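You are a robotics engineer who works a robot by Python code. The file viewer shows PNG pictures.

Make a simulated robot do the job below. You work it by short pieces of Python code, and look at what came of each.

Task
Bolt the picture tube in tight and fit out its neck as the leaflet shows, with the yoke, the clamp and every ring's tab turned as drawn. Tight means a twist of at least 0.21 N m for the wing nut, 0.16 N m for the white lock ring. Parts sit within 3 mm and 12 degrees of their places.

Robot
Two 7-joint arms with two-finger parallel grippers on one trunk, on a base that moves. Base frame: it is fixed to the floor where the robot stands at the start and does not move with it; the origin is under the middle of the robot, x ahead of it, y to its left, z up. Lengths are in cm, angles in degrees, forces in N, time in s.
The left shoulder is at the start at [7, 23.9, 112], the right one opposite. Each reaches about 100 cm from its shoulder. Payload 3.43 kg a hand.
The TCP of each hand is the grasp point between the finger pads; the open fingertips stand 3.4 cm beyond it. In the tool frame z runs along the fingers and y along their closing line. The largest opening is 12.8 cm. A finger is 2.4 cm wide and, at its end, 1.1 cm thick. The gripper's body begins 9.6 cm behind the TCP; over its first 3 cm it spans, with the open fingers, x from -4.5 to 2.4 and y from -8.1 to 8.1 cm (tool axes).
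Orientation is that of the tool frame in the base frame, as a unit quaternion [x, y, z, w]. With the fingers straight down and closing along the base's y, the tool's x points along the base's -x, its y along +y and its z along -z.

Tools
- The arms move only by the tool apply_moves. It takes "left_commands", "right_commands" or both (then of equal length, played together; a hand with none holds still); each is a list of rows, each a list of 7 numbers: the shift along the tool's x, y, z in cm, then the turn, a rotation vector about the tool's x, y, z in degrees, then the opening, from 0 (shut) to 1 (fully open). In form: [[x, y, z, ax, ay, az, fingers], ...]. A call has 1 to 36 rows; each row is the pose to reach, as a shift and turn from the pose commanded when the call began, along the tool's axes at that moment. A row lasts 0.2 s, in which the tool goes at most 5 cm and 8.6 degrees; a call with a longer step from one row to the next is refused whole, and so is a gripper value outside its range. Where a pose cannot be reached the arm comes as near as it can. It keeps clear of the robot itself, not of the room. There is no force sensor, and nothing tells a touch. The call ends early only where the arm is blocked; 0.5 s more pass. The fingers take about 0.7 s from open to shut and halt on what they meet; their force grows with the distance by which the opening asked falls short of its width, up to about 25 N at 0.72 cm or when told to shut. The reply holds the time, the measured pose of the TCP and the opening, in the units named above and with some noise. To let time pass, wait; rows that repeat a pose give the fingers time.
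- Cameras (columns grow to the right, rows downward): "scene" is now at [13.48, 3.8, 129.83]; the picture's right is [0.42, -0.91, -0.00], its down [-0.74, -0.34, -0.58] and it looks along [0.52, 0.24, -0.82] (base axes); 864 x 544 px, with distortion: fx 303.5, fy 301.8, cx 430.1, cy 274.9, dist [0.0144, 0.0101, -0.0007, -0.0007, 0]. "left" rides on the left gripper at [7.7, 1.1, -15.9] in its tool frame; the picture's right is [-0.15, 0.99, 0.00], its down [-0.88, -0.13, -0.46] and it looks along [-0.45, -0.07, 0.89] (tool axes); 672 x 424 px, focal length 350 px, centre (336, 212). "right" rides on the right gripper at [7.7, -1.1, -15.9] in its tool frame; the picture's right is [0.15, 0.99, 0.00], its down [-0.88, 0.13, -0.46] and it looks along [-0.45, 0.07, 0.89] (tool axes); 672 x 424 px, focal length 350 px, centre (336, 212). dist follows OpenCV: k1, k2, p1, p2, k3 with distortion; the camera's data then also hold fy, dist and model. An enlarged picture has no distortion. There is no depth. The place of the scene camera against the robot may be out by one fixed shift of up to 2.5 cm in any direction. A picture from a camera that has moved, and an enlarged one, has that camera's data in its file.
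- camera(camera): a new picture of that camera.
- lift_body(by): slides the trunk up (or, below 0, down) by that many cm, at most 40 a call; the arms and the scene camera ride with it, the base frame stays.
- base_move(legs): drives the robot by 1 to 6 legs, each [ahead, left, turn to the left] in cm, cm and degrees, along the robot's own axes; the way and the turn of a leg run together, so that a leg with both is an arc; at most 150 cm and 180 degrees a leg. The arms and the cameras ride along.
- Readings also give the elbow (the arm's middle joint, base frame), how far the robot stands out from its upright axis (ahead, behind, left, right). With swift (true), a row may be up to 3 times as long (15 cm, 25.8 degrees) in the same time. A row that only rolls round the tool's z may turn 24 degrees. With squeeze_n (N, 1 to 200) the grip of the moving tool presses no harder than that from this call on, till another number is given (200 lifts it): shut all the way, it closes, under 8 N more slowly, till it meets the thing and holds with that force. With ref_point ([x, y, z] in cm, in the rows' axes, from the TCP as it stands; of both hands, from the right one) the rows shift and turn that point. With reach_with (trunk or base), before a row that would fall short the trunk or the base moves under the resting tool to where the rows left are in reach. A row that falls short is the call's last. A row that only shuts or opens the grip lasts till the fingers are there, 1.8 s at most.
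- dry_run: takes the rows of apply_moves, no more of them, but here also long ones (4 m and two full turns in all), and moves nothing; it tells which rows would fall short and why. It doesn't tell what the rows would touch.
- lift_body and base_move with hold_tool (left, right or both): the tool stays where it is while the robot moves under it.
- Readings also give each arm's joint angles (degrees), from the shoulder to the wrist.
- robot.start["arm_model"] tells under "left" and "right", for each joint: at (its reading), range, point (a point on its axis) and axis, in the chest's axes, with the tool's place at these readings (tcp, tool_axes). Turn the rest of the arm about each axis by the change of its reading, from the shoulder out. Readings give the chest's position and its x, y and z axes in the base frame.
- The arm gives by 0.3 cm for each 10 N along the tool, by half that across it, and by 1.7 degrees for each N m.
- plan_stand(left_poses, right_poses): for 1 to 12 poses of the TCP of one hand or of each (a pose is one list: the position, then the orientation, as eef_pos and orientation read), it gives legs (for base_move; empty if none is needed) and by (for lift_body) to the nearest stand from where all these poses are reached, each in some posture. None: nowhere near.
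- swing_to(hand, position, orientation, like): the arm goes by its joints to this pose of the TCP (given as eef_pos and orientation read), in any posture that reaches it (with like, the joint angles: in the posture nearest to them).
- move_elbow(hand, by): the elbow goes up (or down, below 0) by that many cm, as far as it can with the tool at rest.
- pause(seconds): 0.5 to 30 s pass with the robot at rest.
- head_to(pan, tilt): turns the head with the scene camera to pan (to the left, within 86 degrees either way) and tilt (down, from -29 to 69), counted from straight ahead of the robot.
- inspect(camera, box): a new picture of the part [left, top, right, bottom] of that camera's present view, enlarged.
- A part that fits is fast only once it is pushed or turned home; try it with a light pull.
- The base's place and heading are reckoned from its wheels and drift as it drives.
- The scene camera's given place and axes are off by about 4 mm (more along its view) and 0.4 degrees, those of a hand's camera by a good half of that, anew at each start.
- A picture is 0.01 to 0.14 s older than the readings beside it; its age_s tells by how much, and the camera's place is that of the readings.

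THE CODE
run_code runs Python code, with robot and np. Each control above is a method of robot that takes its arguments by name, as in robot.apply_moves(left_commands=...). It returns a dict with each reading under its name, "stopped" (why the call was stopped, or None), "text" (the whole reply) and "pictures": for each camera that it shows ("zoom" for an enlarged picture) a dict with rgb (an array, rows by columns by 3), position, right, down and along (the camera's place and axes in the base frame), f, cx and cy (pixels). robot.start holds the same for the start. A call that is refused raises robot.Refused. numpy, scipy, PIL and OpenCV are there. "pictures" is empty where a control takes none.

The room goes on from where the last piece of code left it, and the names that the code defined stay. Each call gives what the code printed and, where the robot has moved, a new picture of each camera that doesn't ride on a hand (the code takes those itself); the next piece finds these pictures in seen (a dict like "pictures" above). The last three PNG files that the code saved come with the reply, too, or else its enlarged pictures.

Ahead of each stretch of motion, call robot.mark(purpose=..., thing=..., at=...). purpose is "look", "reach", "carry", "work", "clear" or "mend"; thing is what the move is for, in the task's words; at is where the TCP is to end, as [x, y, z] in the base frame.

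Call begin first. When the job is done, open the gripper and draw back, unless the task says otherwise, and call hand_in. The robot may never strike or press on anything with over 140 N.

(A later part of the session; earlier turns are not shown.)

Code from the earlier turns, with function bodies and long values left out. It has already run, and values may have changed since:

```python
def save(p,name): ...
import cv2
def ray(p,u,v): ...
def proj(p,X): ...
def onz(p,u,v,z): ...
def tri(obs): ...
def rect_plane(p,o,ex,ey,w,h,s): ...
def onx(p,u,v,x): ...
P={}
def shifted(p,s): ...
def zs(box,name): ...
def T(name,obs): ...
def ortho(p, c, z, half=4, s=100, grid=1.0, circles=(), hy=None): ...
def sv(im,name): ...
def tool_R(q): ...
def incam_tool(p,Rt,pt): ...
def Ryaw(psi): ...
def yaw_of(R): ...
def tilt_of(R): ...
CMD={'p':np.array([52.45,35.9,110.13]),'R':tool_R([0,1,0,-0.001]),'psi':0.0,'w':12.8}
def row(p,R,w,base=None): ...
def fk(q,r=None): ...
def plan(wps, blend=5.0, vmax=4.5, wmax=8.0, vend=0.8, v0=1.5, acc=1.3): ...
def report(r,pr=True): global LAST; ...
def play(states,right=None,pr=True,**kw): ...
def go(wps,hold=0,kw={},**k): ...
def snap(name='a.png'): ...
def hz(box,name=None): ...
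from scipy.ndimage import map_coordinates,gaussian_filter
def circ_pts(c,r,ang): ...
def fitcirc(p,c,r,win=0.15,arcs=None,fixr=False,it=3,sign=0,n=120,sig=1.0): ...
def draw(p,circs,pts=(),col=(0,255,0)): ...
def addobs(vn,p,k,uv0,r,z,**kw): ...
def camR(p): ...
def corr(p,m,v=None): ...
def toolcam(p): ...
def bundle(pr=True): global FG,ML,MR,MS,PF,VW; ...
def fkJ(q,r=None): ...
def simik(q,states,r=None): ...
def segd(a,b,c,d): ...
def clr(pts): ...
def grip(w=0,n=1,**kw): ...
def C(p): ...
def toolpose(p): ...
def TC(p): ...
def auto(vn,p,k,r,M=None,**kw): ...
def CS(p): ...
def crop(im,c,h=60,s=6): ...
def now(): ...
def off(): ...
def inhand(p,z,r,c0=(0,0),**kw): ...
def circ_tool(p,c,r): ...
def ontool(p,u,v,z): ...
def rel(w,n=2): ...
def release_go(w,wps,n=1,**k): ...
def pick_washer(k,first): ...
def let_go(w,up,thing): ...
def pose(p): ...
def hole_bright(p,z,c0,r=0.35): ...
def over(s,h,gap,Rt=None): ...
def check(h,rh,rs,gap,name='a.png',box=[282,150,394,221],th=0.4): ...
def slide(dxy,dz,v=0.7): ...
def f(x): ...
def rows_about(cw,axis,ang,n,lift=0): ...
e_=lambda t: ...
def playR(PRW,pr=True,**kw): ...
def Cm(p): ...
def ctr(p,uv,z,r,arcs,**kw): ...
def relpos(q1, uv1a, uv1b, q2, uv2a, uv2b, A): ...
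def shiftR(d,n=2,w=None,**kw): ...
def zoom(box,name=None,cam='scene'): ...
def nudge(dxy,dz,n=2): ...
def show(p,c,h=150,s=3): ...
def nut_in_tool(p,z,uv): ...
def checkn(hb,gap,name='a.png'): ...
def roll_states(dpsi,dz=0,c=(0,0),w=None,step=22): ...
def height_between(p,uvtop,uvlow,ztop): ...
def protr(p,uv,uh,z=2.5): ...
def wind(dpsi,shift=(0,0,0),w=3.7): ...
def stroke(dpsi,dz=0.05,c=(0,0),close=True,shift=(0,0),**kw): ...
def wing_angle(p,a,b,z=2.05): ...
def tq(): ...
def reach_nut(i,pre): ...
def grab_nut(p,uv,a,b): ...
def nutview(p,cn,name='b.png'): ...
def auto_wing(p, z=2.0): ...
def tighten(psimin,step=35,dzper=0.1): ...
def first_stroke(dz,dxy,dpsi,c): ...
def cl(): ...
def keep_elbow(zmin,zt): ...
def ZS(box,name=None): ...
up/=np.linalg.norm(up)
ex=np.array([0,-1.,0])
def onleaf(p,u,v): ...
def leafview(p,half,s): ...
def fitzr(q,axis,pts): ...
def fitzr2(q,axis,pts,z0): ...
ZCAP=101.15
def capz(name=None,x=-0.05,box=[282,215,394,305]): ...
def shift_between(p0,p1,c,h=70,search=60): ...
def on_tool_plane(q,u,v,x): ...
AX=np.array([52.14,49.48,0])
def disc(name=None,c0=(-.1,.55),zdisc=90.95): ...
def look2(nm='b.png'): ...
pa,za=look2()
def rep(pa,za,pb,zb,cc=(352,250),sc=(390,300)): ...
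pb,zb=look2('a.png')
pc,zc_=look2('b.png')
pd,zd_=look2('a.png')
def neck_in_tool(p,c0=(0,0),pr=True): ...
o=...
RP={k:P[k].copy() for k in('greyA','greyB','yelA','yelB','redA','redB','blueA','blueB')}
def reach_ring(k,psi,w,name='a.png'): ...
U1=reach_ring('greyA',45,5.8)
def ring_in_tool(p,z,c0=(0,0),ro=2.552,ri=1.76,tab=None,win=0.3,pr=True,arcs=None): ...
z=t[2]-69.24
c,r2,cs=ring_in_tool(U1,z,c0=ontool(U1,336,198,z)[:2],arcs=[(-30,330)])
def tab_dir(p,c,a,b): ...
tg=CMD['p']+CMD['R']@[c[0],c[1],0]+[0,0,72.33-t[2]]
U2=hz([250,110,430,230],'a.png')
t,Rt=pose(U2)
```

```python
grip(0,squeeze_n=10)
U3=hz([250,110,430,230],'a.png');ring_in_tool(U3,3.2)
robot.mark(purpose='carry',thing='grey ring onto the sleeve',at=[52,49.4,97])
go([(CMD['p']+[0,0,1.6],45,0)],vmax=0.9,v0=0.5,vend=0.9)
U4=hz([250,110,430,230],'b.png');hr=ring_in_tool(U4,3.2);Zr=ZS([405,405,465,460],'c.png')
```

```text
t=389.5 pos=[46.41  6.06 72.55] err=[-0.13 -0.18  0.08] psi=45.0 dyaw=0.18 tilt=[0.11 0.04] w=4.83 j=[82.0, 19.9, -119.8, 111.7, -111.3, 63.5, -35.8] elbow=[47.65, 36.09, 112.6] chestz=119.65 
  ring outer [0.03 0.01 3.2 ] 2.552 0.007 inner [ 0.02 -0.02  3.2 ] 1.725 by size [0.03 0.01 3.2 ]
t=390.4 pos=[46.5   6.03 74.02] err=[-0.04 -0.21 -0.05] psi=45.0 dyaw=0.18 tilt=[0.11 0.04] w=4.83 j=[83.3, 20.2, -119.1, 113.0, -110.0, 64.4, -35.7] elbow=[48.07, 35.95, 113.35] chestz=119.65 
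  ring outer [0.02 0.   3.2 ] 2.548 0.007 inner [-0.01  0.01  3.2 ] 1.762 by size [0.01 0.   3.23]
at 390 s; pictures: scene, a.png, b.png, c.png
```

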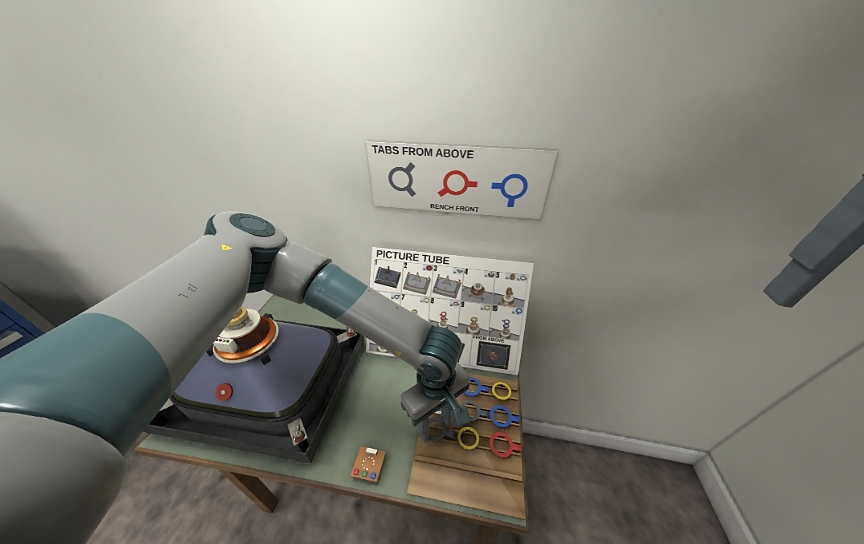

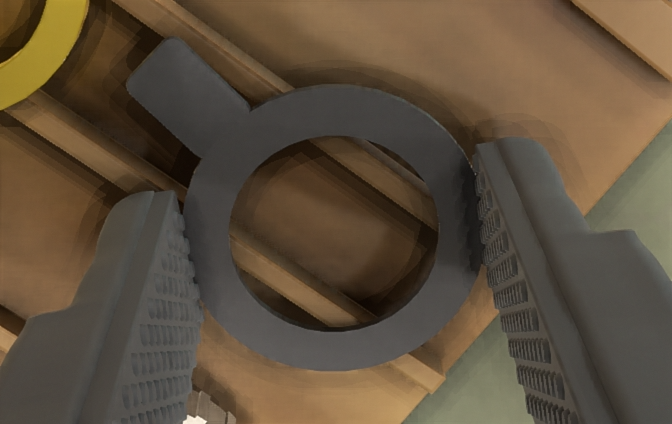

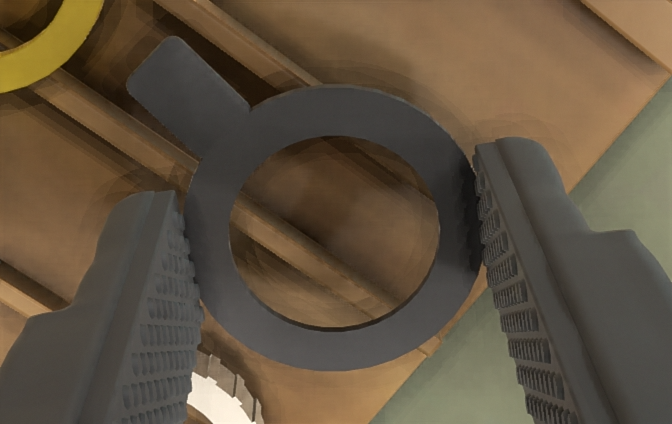

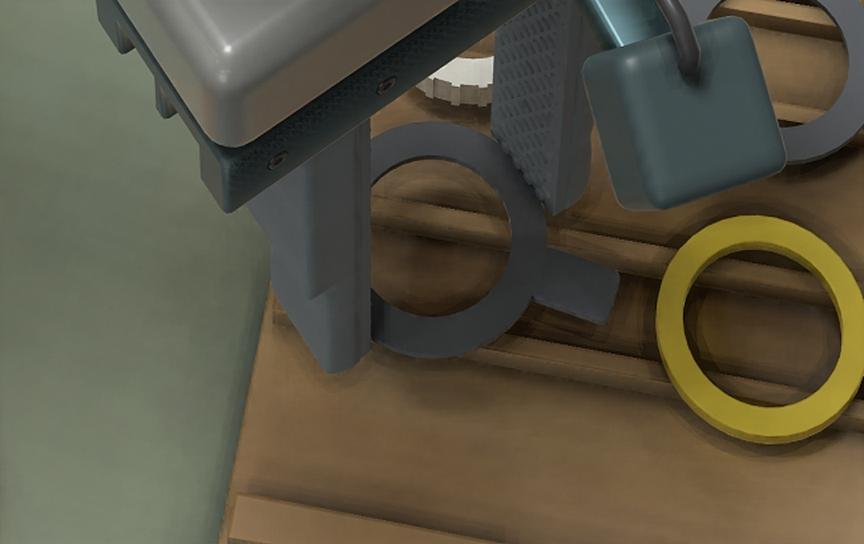

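```python
import inspect as _i
U5=hz([250,110,430,230],'a.png')
c,r,cs=ring_in_tool(U5,3.22)
print(tab_dir(U5,c,(127,85),(175,37)))
print(U5['rgb'].shape)
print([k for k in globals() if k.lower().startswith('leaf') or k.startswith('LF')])
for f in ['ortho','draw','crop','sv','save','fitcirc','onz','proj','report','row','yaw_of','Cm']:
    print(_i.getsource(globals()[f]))
```

```text
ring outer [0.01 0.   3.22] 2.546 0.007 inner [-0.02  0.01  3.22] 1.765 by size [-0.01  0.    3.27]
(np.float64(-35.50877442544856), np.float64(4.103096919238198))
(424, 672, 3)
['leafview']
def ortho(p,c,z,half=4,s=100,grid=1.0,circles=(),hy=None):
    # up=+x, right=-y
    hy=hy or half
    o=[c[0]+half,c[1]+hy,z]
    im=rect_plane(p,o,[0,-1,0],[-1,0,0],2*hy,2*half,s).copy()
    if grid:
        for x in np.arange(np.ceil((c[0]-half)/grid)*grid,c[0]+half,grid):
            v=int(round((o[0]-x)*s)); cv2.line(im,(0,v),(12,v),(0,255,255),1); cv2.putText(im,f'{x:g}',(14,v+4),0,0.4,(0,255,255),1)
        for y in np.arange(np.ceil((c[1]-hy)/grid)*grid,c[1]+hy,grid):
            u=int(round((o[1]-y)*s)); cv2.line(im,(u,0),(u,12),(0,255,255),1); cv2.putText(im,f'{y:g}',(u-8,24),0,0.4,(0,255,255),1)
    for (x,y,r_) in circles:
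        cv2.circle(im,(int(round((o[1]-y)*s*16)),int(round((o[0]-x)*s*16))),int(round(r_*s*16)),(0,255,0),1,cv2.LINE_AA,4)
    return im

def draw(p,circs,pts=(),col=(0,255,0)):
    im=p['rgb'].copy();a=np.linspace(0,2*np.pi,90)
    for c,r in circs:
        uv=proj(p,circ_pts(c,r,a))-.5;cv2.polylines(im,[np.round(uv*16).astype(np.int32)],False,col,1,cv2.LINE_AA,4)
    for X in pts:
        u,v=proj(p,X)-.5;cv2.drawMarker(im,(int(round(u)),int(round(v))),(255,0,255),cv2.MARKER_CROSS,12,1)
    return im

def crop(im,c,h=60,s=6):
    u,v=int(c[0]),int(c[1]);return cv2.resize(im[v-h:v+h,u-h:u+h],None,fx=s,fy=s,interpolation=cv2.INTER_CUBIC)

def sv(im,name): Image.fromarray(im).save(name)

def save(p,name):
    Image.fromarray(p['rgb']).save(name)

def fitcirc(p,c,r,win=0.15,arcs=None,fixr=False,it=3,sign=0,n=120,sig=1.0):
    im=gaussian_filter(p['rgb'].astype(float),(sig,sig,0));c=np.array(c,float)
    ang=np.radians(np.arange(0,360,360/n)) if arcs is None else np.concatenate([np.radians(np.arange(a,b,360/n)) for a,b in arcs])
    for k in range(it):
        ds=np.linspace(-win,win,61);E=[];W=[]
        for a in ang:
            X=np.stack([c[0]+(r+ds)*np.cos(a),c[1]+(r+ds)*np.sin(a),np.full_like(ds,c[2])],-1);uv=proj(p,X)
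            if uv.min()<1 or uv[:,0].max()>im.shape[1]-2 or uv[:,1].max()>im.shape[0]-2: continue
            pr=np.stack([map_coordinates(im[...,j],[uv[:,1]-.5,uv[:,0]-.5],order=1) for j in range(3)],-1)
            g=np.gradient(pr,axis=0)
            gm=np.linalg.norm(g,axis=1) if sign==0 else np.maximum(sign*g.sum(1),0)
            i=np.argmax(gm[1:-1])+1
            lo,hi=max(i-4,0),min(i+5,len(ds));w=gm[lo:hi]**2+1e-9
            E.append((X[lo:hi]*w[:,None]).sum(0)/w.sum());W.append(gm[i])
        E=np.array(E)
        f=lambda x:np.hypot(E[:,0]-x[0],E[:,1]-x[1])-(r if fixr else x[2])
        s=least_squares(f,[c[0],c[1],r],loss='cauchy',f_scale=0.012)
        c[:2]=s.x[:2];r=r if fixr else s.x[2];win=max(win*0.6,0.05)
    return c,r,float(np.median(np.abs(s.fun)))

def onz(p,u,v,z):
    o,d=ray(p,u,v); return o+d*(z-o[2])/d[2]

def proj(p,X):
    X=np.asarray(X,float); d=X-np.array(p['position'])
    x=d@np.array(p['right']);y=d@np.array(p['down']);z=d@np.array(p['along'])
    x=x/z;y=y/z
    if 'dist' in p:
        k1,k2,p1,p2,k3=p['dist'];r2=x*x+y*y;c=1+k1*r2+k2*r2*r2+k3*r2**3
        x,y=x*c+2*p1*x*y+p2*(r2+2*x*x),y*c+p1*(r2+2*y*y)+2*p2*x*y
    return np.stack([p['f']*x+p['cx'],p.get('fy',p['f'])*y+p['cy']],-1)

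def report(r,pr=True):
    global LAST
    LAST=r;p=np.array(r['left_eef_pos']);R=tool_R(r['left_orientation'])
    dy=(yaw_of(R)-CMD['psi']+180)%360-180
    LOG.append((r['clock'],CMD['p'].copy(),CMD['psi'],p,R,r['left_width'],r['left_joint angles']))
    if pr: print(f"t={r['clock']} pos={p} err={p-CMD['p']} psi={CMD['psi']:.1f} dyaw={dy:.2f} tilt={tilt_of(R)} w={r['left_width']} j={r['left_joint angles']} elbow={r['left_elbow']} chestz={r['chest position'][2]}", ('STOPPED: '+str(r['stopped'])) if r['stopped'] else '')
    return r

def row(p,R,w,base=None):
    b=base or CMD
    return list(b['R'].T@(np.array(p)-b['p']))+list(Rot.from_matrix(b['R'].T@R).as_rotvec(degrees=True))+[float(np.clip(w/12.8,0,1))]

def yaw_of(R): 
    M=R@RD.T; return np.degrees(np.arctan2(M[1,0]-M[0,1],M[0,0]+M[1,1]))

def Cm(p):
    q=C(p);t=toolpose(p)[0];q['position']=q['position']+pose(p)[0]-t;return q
at 390 s; pictures: a.png
```

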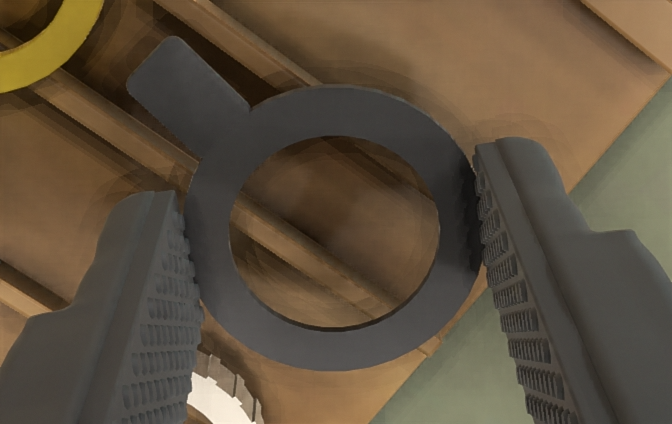

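```python
import os
p=robot.camera(camera='scene')['pictures']['scene'];save(p,'a.png')
print(os.listdir('pics')[:50], len(os.listdir('pics')))
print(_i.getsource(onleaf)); print(ex,up)
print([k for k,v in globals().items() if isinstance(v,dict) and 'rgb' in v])
```

```text
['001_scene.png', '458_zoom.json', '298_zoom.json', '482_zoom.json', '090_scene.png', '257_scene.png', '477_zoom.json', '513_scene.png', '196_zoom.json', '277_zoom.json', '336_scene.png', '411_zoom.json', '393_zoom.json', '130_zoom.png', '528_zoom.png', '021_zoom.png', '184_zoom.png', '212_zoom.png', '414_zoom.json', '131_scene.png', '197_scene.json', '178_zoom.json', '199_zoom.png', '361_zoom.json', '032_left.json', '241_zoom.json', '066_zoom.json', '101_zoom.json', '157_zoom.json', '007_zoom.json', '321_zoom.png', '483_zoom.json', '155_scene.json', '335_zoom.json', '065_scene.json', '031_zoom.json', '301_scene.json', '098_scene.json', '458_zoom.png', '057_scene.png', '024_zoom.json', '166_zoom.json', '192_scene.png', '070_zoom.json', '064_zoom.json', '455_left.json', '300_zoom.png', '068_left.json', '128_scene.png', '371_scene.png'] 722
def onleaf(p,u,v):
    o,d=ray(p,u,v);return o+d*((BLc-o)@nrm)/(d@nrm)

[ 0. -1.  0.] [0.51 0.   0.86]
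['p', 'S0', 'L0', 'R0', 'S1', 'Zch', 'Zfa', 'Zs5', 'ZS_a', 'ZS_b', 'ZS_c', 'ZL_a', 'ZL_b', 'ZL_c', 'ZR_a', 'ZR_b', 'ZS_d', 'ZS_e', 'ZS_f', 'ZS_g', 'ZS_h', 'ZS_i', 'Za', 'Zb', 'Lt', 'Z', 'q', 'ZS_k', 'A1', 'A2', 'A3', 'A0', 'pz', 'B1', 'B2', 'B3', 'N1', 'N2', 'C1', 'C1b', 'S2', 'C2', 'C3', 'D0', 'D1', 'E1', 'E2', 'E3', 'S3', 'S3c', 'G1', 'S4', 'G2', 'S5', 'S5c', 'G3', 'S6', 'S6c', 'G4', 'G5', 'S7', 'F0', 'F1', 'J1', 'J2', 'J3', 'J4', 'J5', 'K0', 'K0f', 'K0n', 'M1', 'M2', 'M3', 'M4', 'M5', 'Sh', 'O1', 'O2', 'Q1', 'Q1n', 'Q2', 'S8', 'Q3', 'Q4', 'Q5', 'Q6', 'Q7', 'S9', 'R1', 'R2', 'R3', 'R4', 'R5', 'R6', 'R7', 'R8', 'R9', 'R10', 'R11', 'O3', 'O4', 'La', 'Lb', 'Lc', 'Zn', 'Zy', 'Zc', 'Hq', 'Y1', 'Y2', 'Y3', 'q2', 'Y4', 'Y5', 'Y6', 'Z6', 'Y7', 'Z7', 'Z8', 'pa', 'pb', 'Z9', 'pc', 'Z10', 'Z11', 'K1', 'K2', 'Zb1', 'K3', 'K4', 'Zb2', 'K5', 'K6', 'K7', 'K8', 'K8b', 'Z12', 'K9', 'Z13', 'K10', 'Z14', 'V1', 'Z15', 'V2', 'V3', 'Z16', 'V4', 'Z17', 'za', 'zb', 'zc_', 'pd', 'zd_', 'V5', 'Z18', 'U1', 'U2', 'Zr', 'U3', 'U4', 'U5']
at 390 s; pictures: a.png
```

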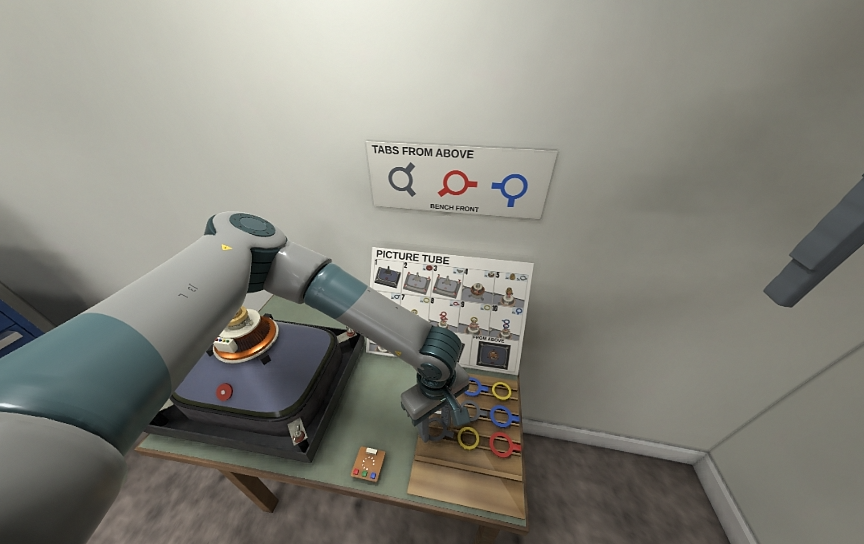

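```python
def carry_ring(psi,zend,xy=None,thing='grey ring'):
    xy=np.array(AX[:2]) if xy is None else np.array(xy)
    robot.mark(purpose='carry',thing=thing,at=[52.0,49.4,97.2])
    p0=CMD['p'].copy();ps0=CMD['psi'];f=lambda a:ps0+(psi-ps0)*a
    go([([p0[0],p0[1],84],f(.05),0),([48.5,31,104],f(.7),0),([xy[0]-1,xy[1]-4,108.5],psi,0),([xy[0],xy[1],108],psi,0,2.5),([xy[0],xy[1],zend],psi,0,1.2)],blend=4,vend=0.3,wmax=8.4)
print(AX)
carry_ring(104.5,104.3)
W1=hz([250,110,430,250],'a.png')
c,r,cs=ring_in_tool(W1,3.22)
Z=ZS([195,265,295,350],'b.png')
```

```text
[52.14 49.48  0.  ]
t=395.0 pos=[ 51.86  49.36 104.14] err=[-0.28 -0.12 -0.16] psi=104.5 dyaw=-0.12 tilt=[ 0.25 -0.05] w=4.83 j=[119.3, 73.0, -113.6, 105.7, -80.9, 91.9, -44.4] elbow=[21.18, 63.93, 126.1] chestz=119.71 
  ring outer [-0.01  0.01  3.22] 2.539 0.009 inner [-0.03  0.01  3.22] 1.768 by size [-0.04  0.    3.32]
at 395 s; pictures: scene, a.png, b.png
```

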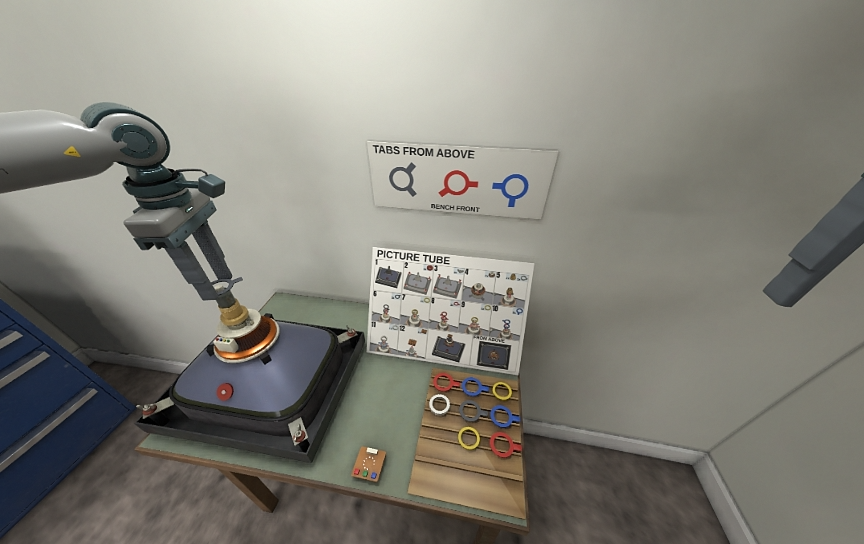

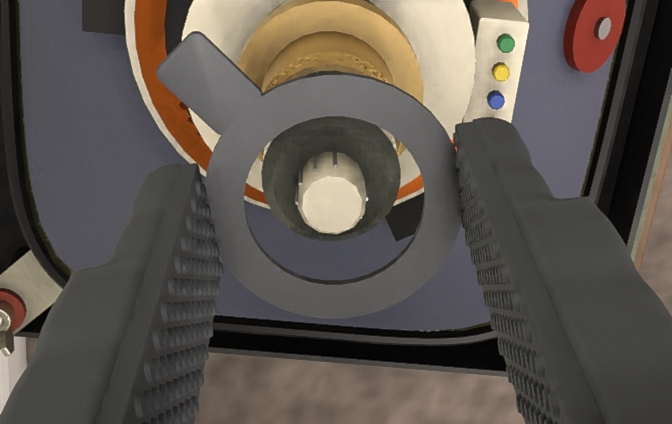

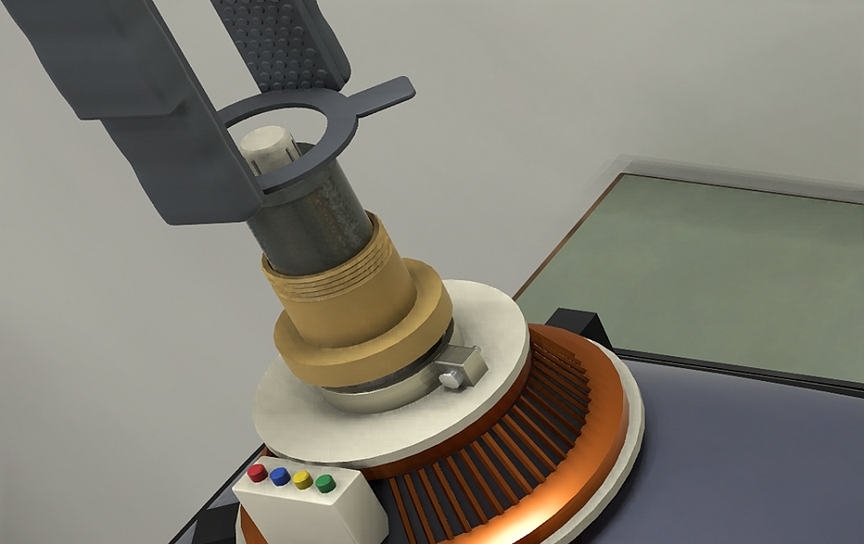

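```python
z=pose(W1)[0][2]-ZCAP;print(z)
o=TC(W1)['position'];print(o)
k,rk,e=inhand(W1,z+0.25,0.58,c0=(0,0),win=0.15);print(k,rk,e)
s,rs,e=inhand(W1,z+1.7,1.455,c0=k[:2],win=0.1,arcs=[(-110,-50),(50,110)]);print(s,rs,e)
g,rg,e=inhand(W1,z+1.4,1.3,c0=k[:2],win=0.15,arcs=[(120,240)]);print(g,rg,e)
sv(cv2.resize(draw(TC(W1),[(c,r),(k,rk),(s,rs),(g,rg)])[60:330,180:490],None,fx=3,fy=3),'a.png')
```

```text
2.9980501297446267
[  7.63   0.82 -16.08]
[-0.06 -0.05  3.25] 0.602384448733113 0.010920711060634247
[-0.02 -0.04  4.7 ] 1.442431237837096 0.0030283357455263005
[ 0.14 -0.02  4.4 ] 1.4538943107288764 0.0059161572739880874
at 395 s; pictures: a.png
```

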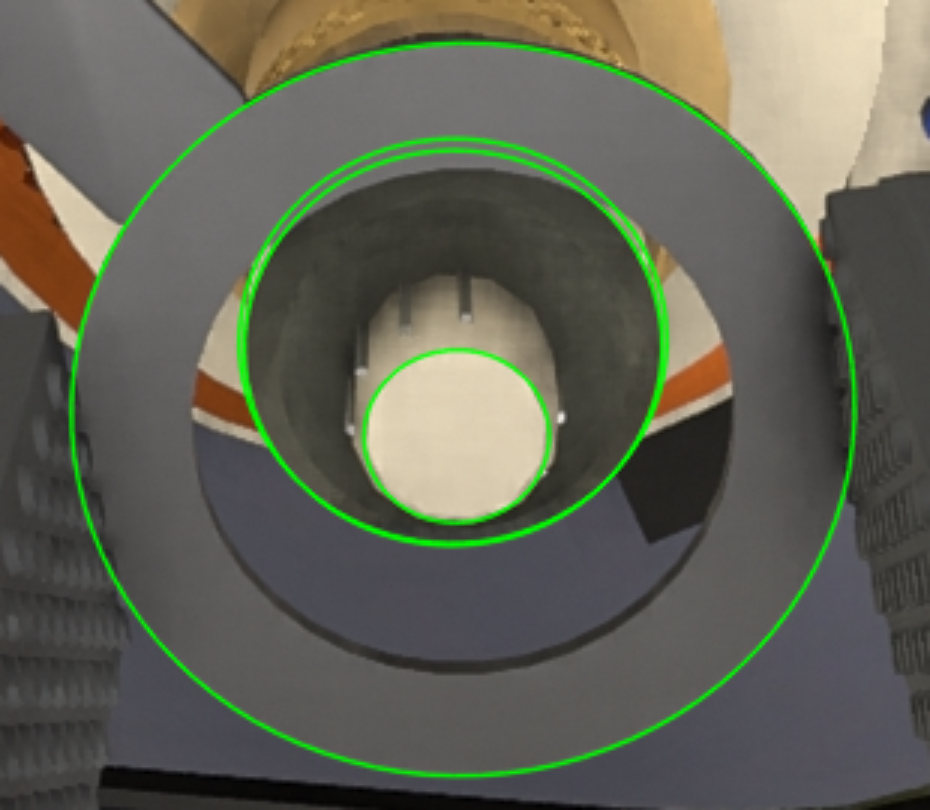

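```python
def down(z,dxy=(0,0),v=1.5,vend=0.25,kw={}):
    p=CMD['p']+CMD['R']@[dxy[0],dxy[1],0];p[2]=z
    return go([(p,CMD['psi'],CMD['w'],v)],vend=vend,v0=0.6,kw=kw)
down(100.35,(-0.01,-0.04))
W2=hz([270,120,410,240],'a.png')
c,r,cs=ring_in_tool(W2,3.22)
Z=ZS([205,285,265,340],'b.png')
```

```text
t=396.2 pos=[ 52.04  49.48 100.2 ] err=[-0.14 -0.02 -0.15] psi=104.5 dyaw=-0.12 tilt=[0.16 0.02] w=4.83 j=[115.2, 73.5, -114.4, 106.4, -83.5, 87.6, -44.3] elbow=[21.03, 64.31, 124.85] chestz=119.71 
  ring outer [-0.01  0.01  3.22] 2.54 0.011 inner [0.21 0.05 3.22] 1.465 by size [-0.05  0.01  3.31]
at 396 s; pictures: scene, a.png, b.png
```

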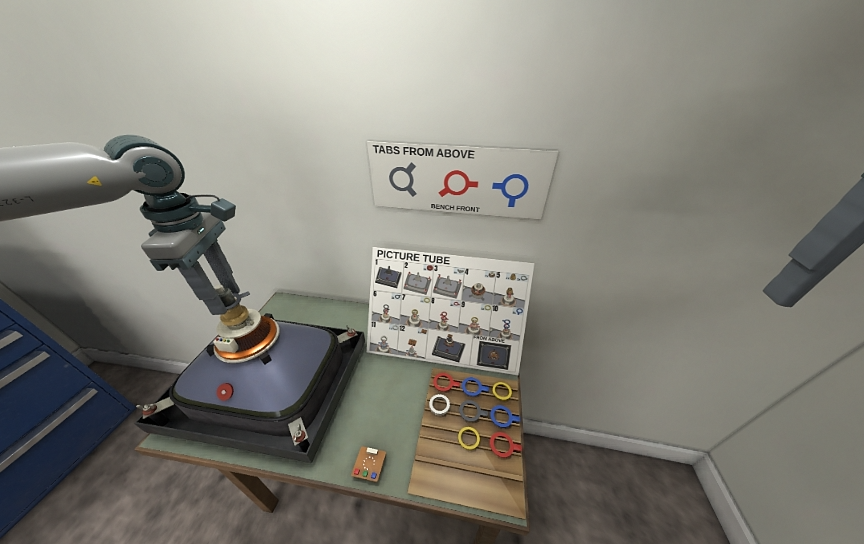

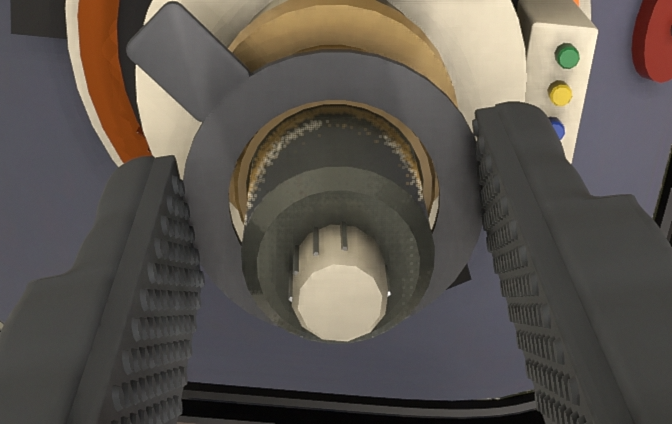

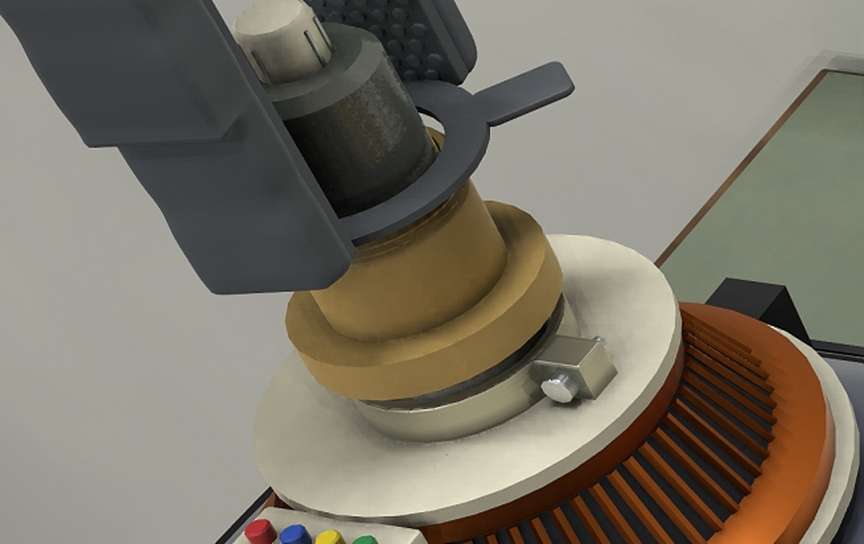

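```python
def axis_est(p,pr=True):
    o=TC(p)['position'];cc,g,k,(rr,rg,rk)=neck_in_tool(p,pr=pr)
    s=o+(cc-o)*1.455/rr
    if pr: print('  shoulder by size',s, ' ->',s[:2]+[0.03,-0.02], ' implied shoulder z',pose(p)[0][2]-s[2])
    return s,(cc,rr)
W2b=hz([282,150,394,240],'a.png')
s,_=axis_est(W2b); s,_=axis_est(W2)
zt=pose(W2)[0][2]-96.48
ci,ri,e=inhand(W2b,zt,1.55,c0=(0,0),win=0.08,arcs=[(-80,80)]);print('sleeve inner',ci,ri,e)
ch,rh,e=inhand(W2b,3.25,1.76,c0=(-0.02,0),win=0.06,arcs=[(-80,80)]);print('ring hole',ch,rh,e)
sv(cv2.resize(draw(TC(W2b),[(ci,ri),(ch,rh),_])[0:400,130:550],None,fx=2.5,fy=2.5),'b.png')
```

```text
shoulder [0.16 0.04 0.55] 1.427 0.005  glass top [0.17 0.04 0.24] 1.179 0.002  cap [ 0.14  0.04 -0.91] 0.586 0.009
  shoulder by size [0.02 0.02 0.88]  -> [0.05 0.  ]  implied shoulder z 99.3610968819107
  shoulder [0.17 0.04 0.55] 1.426 0.006  glass top [0.17 0.04 0.24] 1.179 0.003  cap [ 0.14  0.04 -0.91] 0.584 0.009
  shoulder by size [0.02 0.03 0.88]  -> [0.05 0.01]  implied shoulder z 99.35656379932944
sleeve inner [0.01 0.03 3.76] 1.5059614885174801 0.0034751400031235447
ring hole [0.11 0.03 3.25] 1.6528503676051398 0.009366538094744525
at 396 s; pictures: a.png, b.png
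```

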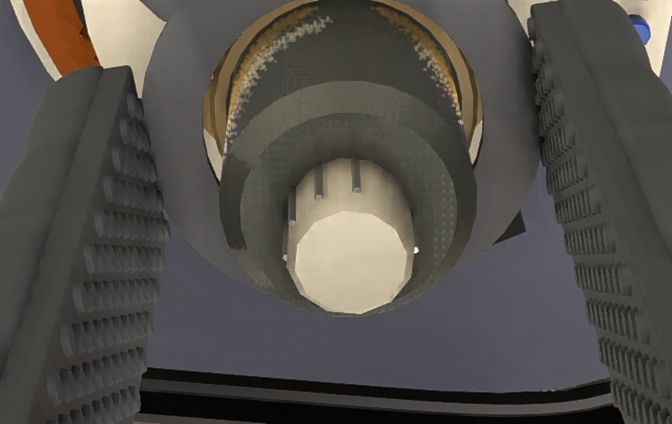

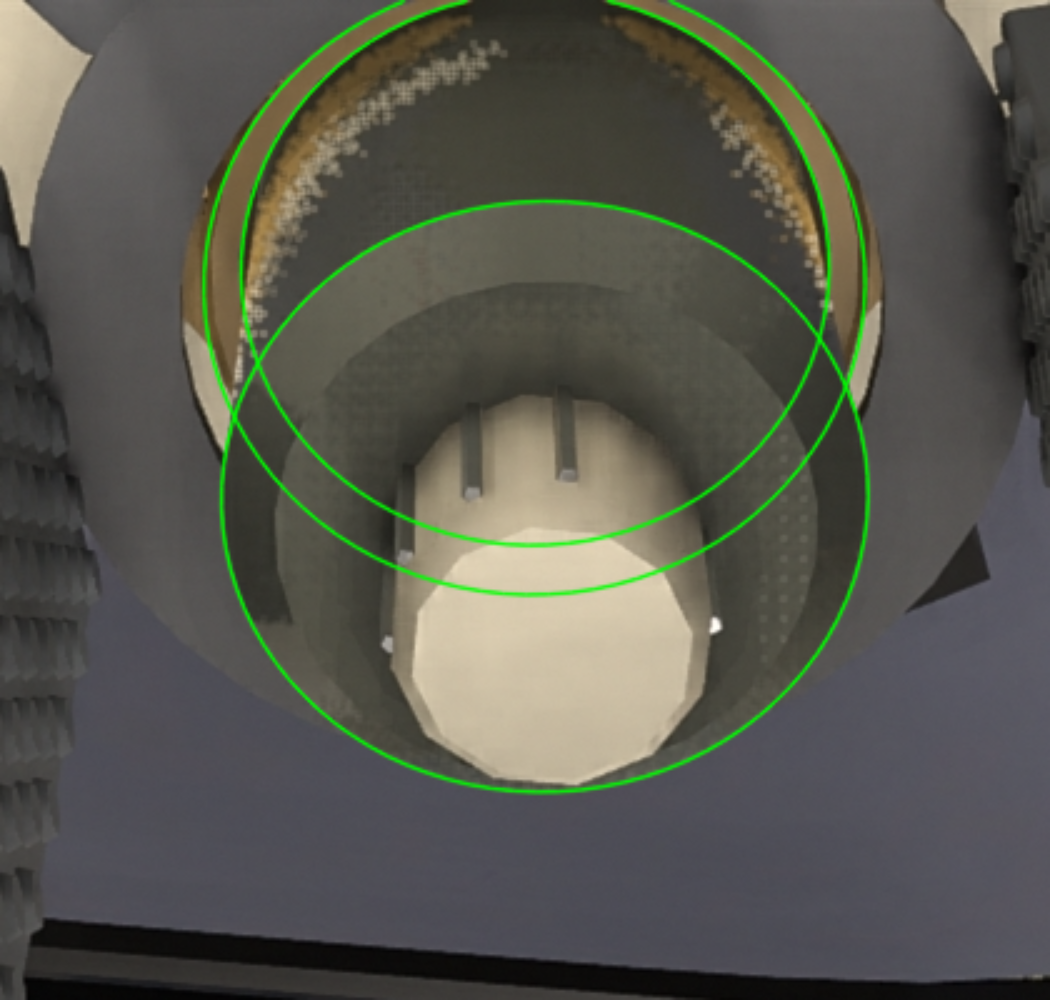

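```python
nudge([0.04,0.01],0.65,3)
W3=hz([270,120,410,240],'a.png')
c,r,cs=ring_in_tool(W3,3.22,arcs=[(-70,70),(110,140),(220,250)])
s,_=axis_est(W3)
Z=ZS([205,285,265,340],'b.png')
```

```text
t=397.2 pos=[52.   49.51 99.45] err=[-0.18  0.05 -0.25] psi=104.5 dyaw=-0.12 tilt=[ 0.25 -0.05] w=4.83 j=[114.4, 73.5, -114.6, 106.6, -83.9, 86.9, -44.2] elbow=[21.0, 64.17, 124.61] chestz=119.71 
  ring outer [-0.01  0.01  3.22] 2.539 0.008 inner [ 0.17 -0.07  3.22] 1.495 by size [-0.05  0.    3.32]
  shoulder [ 0.16  0.06 -0.18] 1.416 0.004  glass top [ 0.16  0.06 -0.49] 1.173 0.003  cap [ 0.13  0.06 -1.64] 0.583 0.009
  shoulder by size [-0.04  0.04  0.25]  -> [-0.01  0.02]  implied shoulder z 99.25328480794609
at 397 s; pictures: scene, a.png, b.png
```

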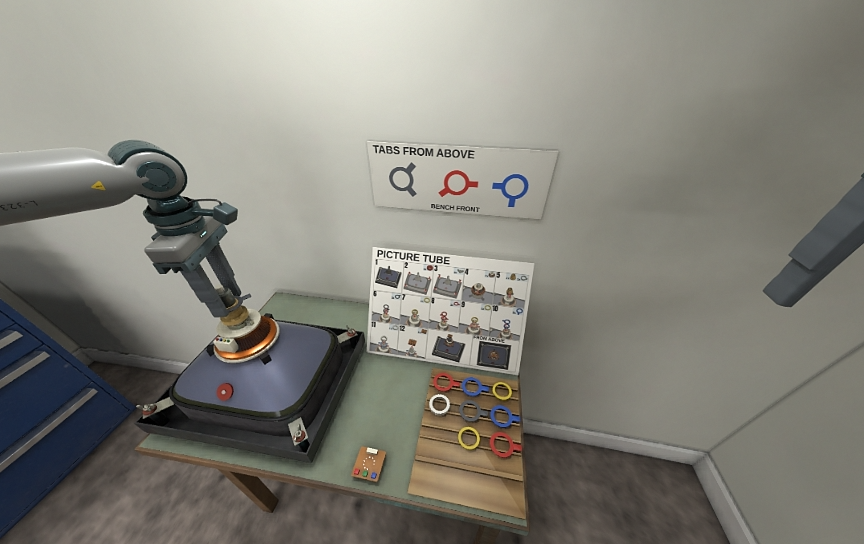

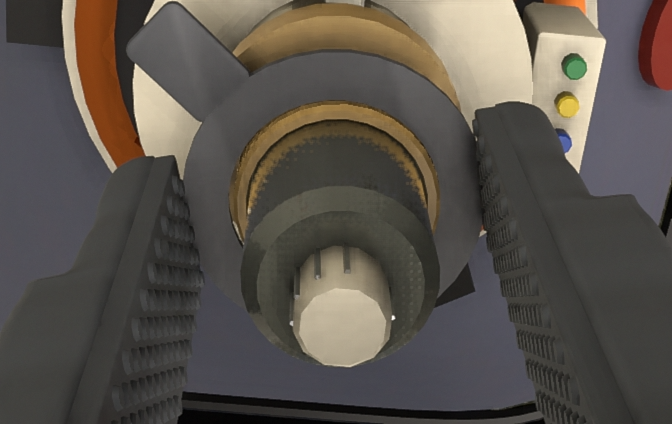

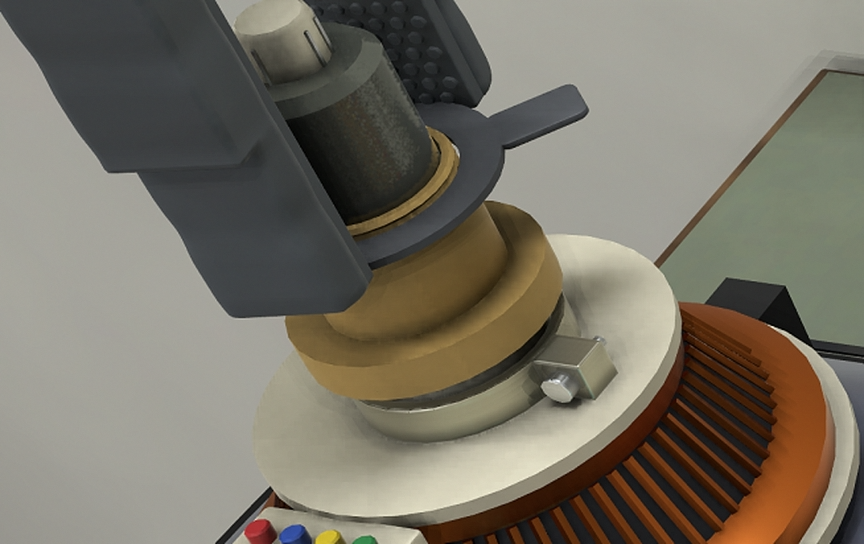

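```python
down(97.1,v=1.2,vend=0.2)
W4=hz([270,120,410,240],'a.png')
c,r,cs=ring_in_tool(W4,3.22,arcs=[(-70,70),(110,130),(230,250)])
s,_=axis_est(hz([270,170,410,300]))
Z=ZS([205,285,265,340],'b.png')
```

```text
t=398.2 pos=[51.85 49.32 97.07] err=[-0.33 -0.14 -0.03] psi=104.5 dyaw=-0.12 tilt=[0.23 0.11] w=4.83 j=[113.6, 73.3, -117.5, 106.9, -85.2, 83.3, -43.9] elbow=[21.27, 64.04, 124.3] chestz=119.66 
  ring outer [0.02 0.01 3.22] 2.547 0.006 inner [ 0.05 -0.02  3.22] 1.687 by size [0.01 0.01 3.25]
  shoulder [ 0.08 -0.04 -2.59] 1.425 0.005  glass top [ 0.09 -0.04 -2.9 ] 1.177 0.002  cap [ 0.06 -0.04 -4.05] 0.58 0.009
  shoulder by size [-0.08 -0.06 -2.3 ]  -> [-0.05 -0.08]  implied shoulder z 99.40343080324686
at 398 s; pictures: scene, a.png, b.png
```

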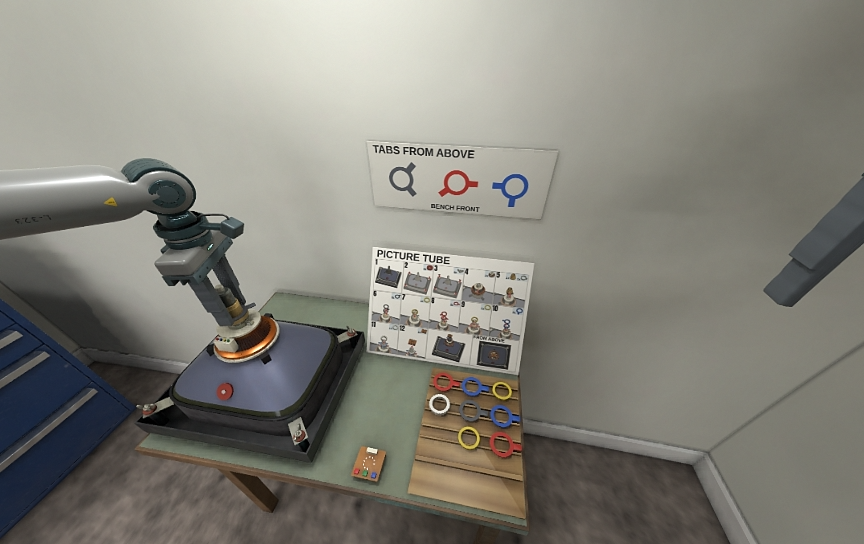

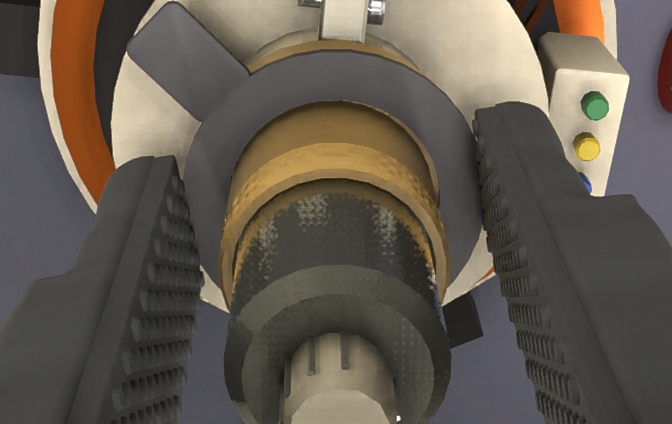

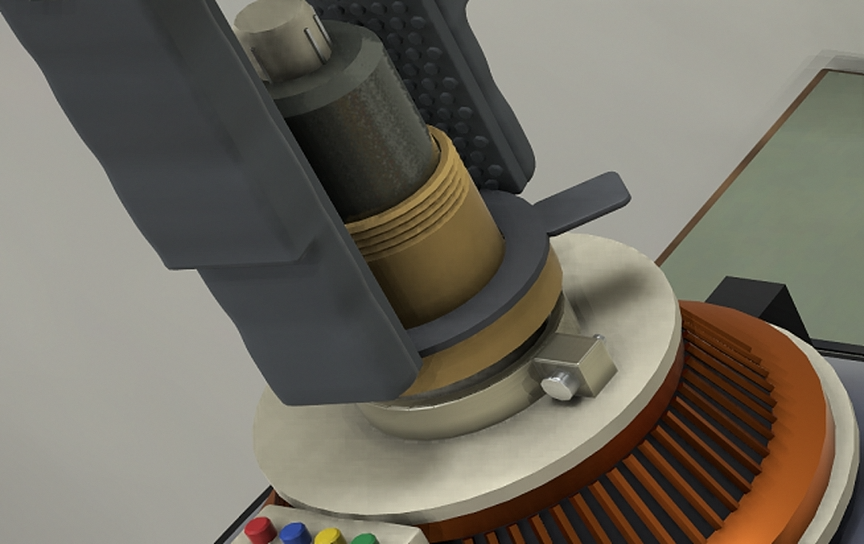

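```python
Z2=ZS([222,305,254,330],'b.png')
ax=np.array([52.0,49.38])
def az_scene(Z,a,b,z):
    m=(onz(Z,*a,z)+onz(Z,*b,z))/2;d=m[:2]-ax;return np.degrees(np.arctan2(d[1],d[0])),np.linalg.norm(d)
print(az_scene(Z,(612,170),(632,198),93.75))
a,l=tab_dir(W4,c,(127,47),(175,0));print(a,l,180+CMD['psi']-a-360)
```

```text
(np.float64(-34.34648659040538), np.float64(4.274919697283368))
-35.38465419464014 4.121823048568815 -40.11534580535988
at 398 s; pictures: b.png
```

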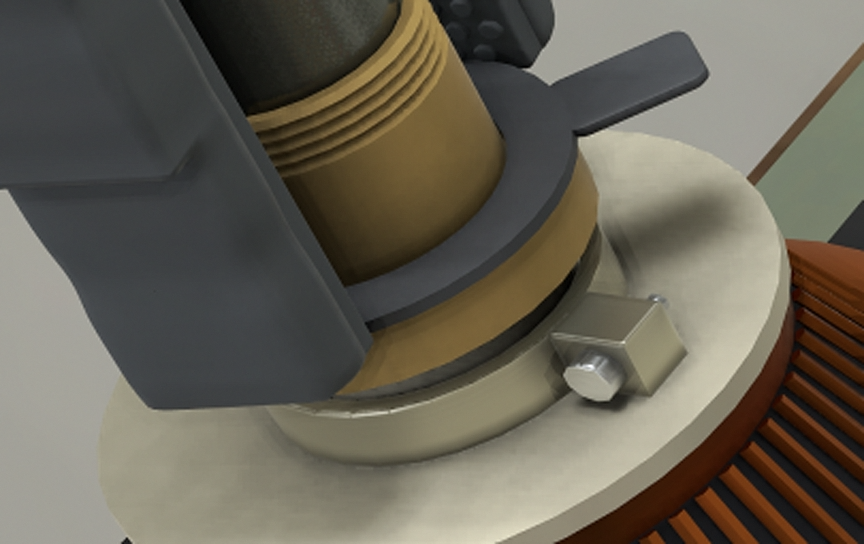

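```python
d=onz(Z2,675,32,93.75)-onz(Z2,552,84,93.75);print(np.degrees(np.arctan2(d[1],d[0])))
d=onz(Z2,705,75,93.75)-onz(Z2,578,127,93.75);print(np.degrees(np.arctan2(d[1],d[0])))
print('CMD at seat',CMD['p'])
AXR=CMD['p'][:2].copy()
robot.mark(purpose='clear',thing='grey ring',at=[52,49.4,108.3])
grip(5.9,1)
X1=reach_ring('greyB',135,5.8)
Z=ZS([205,285,265,340],'b.png')
z=pose(X1)[0][2]-69.24
c,r,cs=ring_in_tool(X1,z);print(z)
```

```text
-39.77044861223121
-41.506349337544954
CMD at seat [52.18 49.46 97.1 ]
t=398.7 pos=[52.02 49.36 96.95] err=[-0.16 -0.1  -0.15] psi=104.5 dyaw=-0.12 tilt=[0.07 0.09] w=5.93 j=[113.5, 73.3, -117.6, 106.9, -85.2, 83.3, -43.9] elbow=[21.5, 64.2, 124.42] chestz=119.6 
t=404.0 pos=[52.86 -1.34 73.67] err=[-0.09 -0.28 -0.23] psi=135.0 dyaw=-0.03 tilt=[0.26 0.02] w=5.81 j=[83.7, 9.9, -117.7, 96.0, -100.8, 62.3, 45.3] elbow=[49.4, 28.5, 113.63] chestz=119.91 
  ring outer [-0.14  0.02  4.5 ] 2.551 0.007 inner [-0.14  0.02  4.5 ] 1.759 by size [-0.14  0.02  4.51]
4.498675905319132
at 404 s; pictures: scene, a.png, b.png
```

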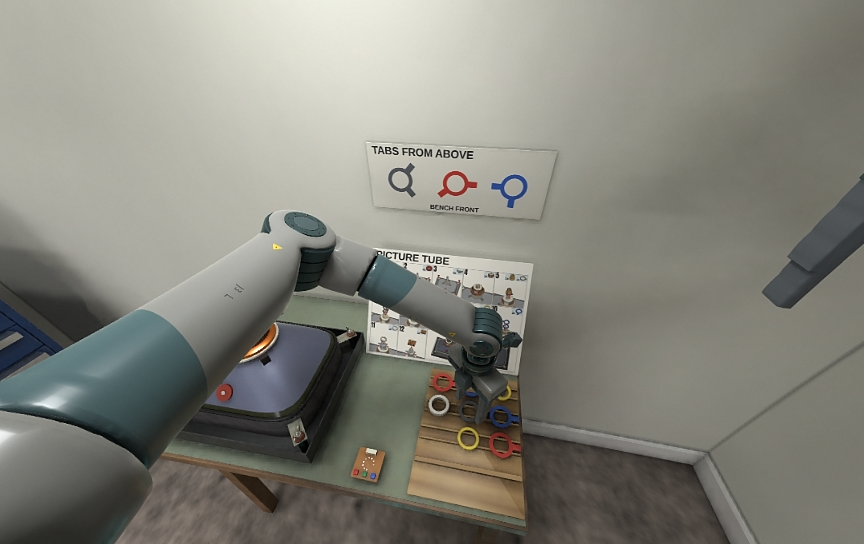

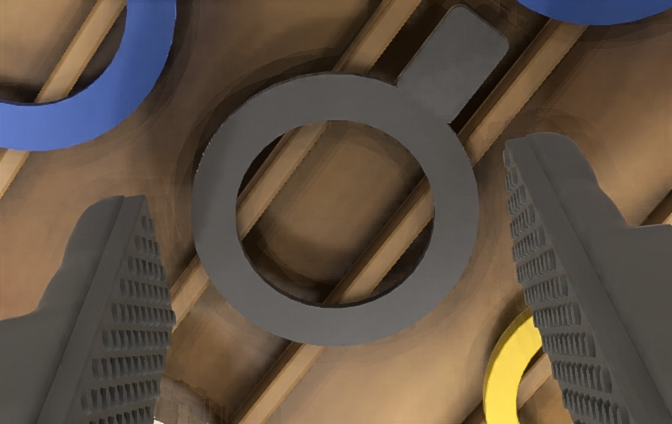

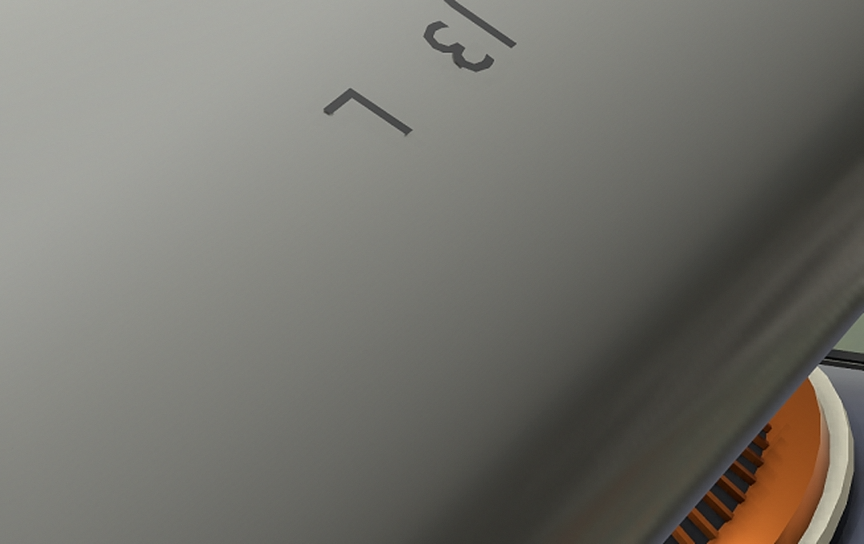

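```python
def pick(c,zc=72.55,name='a.png',ztop=3.22,ro=2.552):
    down(zc,c[:2],v=0.8,vend=0.25)
    grip(0,1,squeeze_n=10)
    p=hz([250,110,430,230],name);c,r,cs=ring_in_tool(p,ztop,ro=ro);return p,c
def tab_auto(p,c,pr=True):
    # direction of the tab by matching the ring's colour outside the rim
    q=TC(p);im=gaussian_filter(p['rgb'].astype(float),(1,1,0))
    def samp(X):
        uv=proj(q,X);ok=(uv[...,0]>0)&(uv[...,0]<im.shape[1]-1)&(uv[...,1]>0)&(uv[...,1]<im.shape[0]-1)
        v=np.stack([map_coordinates(im[...,j],[uv[...,1]-.5,uv[...,0]-.5],order=1,mode='nearest') for j in range(3)],-1);return v,ok
    a=np.radians(np.arange(-60,60,5));col=np.median(samp(np.stack([c[0]+2.15*np.cos(a),c[1]+2.15*np.sin(a),0*a+c[2]],-1))[0],0)
    best=[]
    for t in np.arange(-180,180,0.25):
        e=np.array([np.cos(np.radians(t)),np.sin(np.radians(t)),0]);n=np.array([-e[1],e[0],0]);rs=np.linspace(2.8,3.8,8)[:,None]
        S=0
        for sg in(1,-1):
            vi,ok=samp(c+rs*e+sg*0.43*n);vo,ok2=samp(c+rs*e+sg*0.57*n)
            ch=lambda v:np.linalg.norm(v/(v.sum(-1,keepdims=True)+30)-col/(col.sum()+30),axis=-1)+0.1*np.abs(np.log((v.sum(-1)+30)/(col.sum()+30)))
            S+=np.mean((np.minimum(ch(vo),.12)-np.minimum(ch(vi),.12)*1.5)*(ok&ok2))
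        best.append((S,t))
    best=np.array(best);m=best[:,0].max();i=best[:,0].argmax();sel=(best[:,0]>m*0.85)&(np.abs(best[:,1]-best[i,1])<8);t=best[sel,1].mean()
    e=np.array([np.cos(np.radians(t)),np.sin(np.radians(t)),0]);n=np.array([-e[1],e[0],0])
    im2=draw(q,[(c,2.552)],[c+rr*e+s*n for rr in(2.6,4.12) for s in(-.5,.5)])
    if pr: print('  tab tool angle',round(t,1),'score',round(m,3),'azimuth',round((180+CMD['psi']-t+180)%360-180,1))
    return t,im2
t,im=tab_auto(X1,c)
X2,c=pick(c)
t,im=tab_auto(X2,c);sv(im,'a.png')
```

```text
tab tool angle 45.9 score 0.109 azimuth -90.9
t=404.6 pos=[52.81 -1.19 72.5 ] err=[-0.03 -0.21 -0.05] psi=135.0 dyaw=-0.18 tilt=[0.15 0.06] w=5.79 j=[82.5, 9.6, -118.1, 95.0, -101.6, 61.7, 45.1] elbow=[49.01, 28.31, 112.96] chestz=119.92 
t=405.6 pos=[52.82 -1.19 72.5 ] err=[-0.02 -0.21 -0.05] psi=135.0 dyaw=-0.18 tilt=[ 0. -0.] w=4.83 j=[82.4, 9.6, -118.0, 94.8, -101.4, 61.7, 44.8] elbow=[49.01, 28.31, 112.96] chestz=119.91 
  ring outer [0.18 0.   3.22] 2.553 0.005 inner [0.16 0.01 3.22] 1.761 by size [0.18 0.   3.22]
  tab tool angle 35.6 score 0.106 azimuth -80.6
at 406 s; pictures: scene, a.png
```

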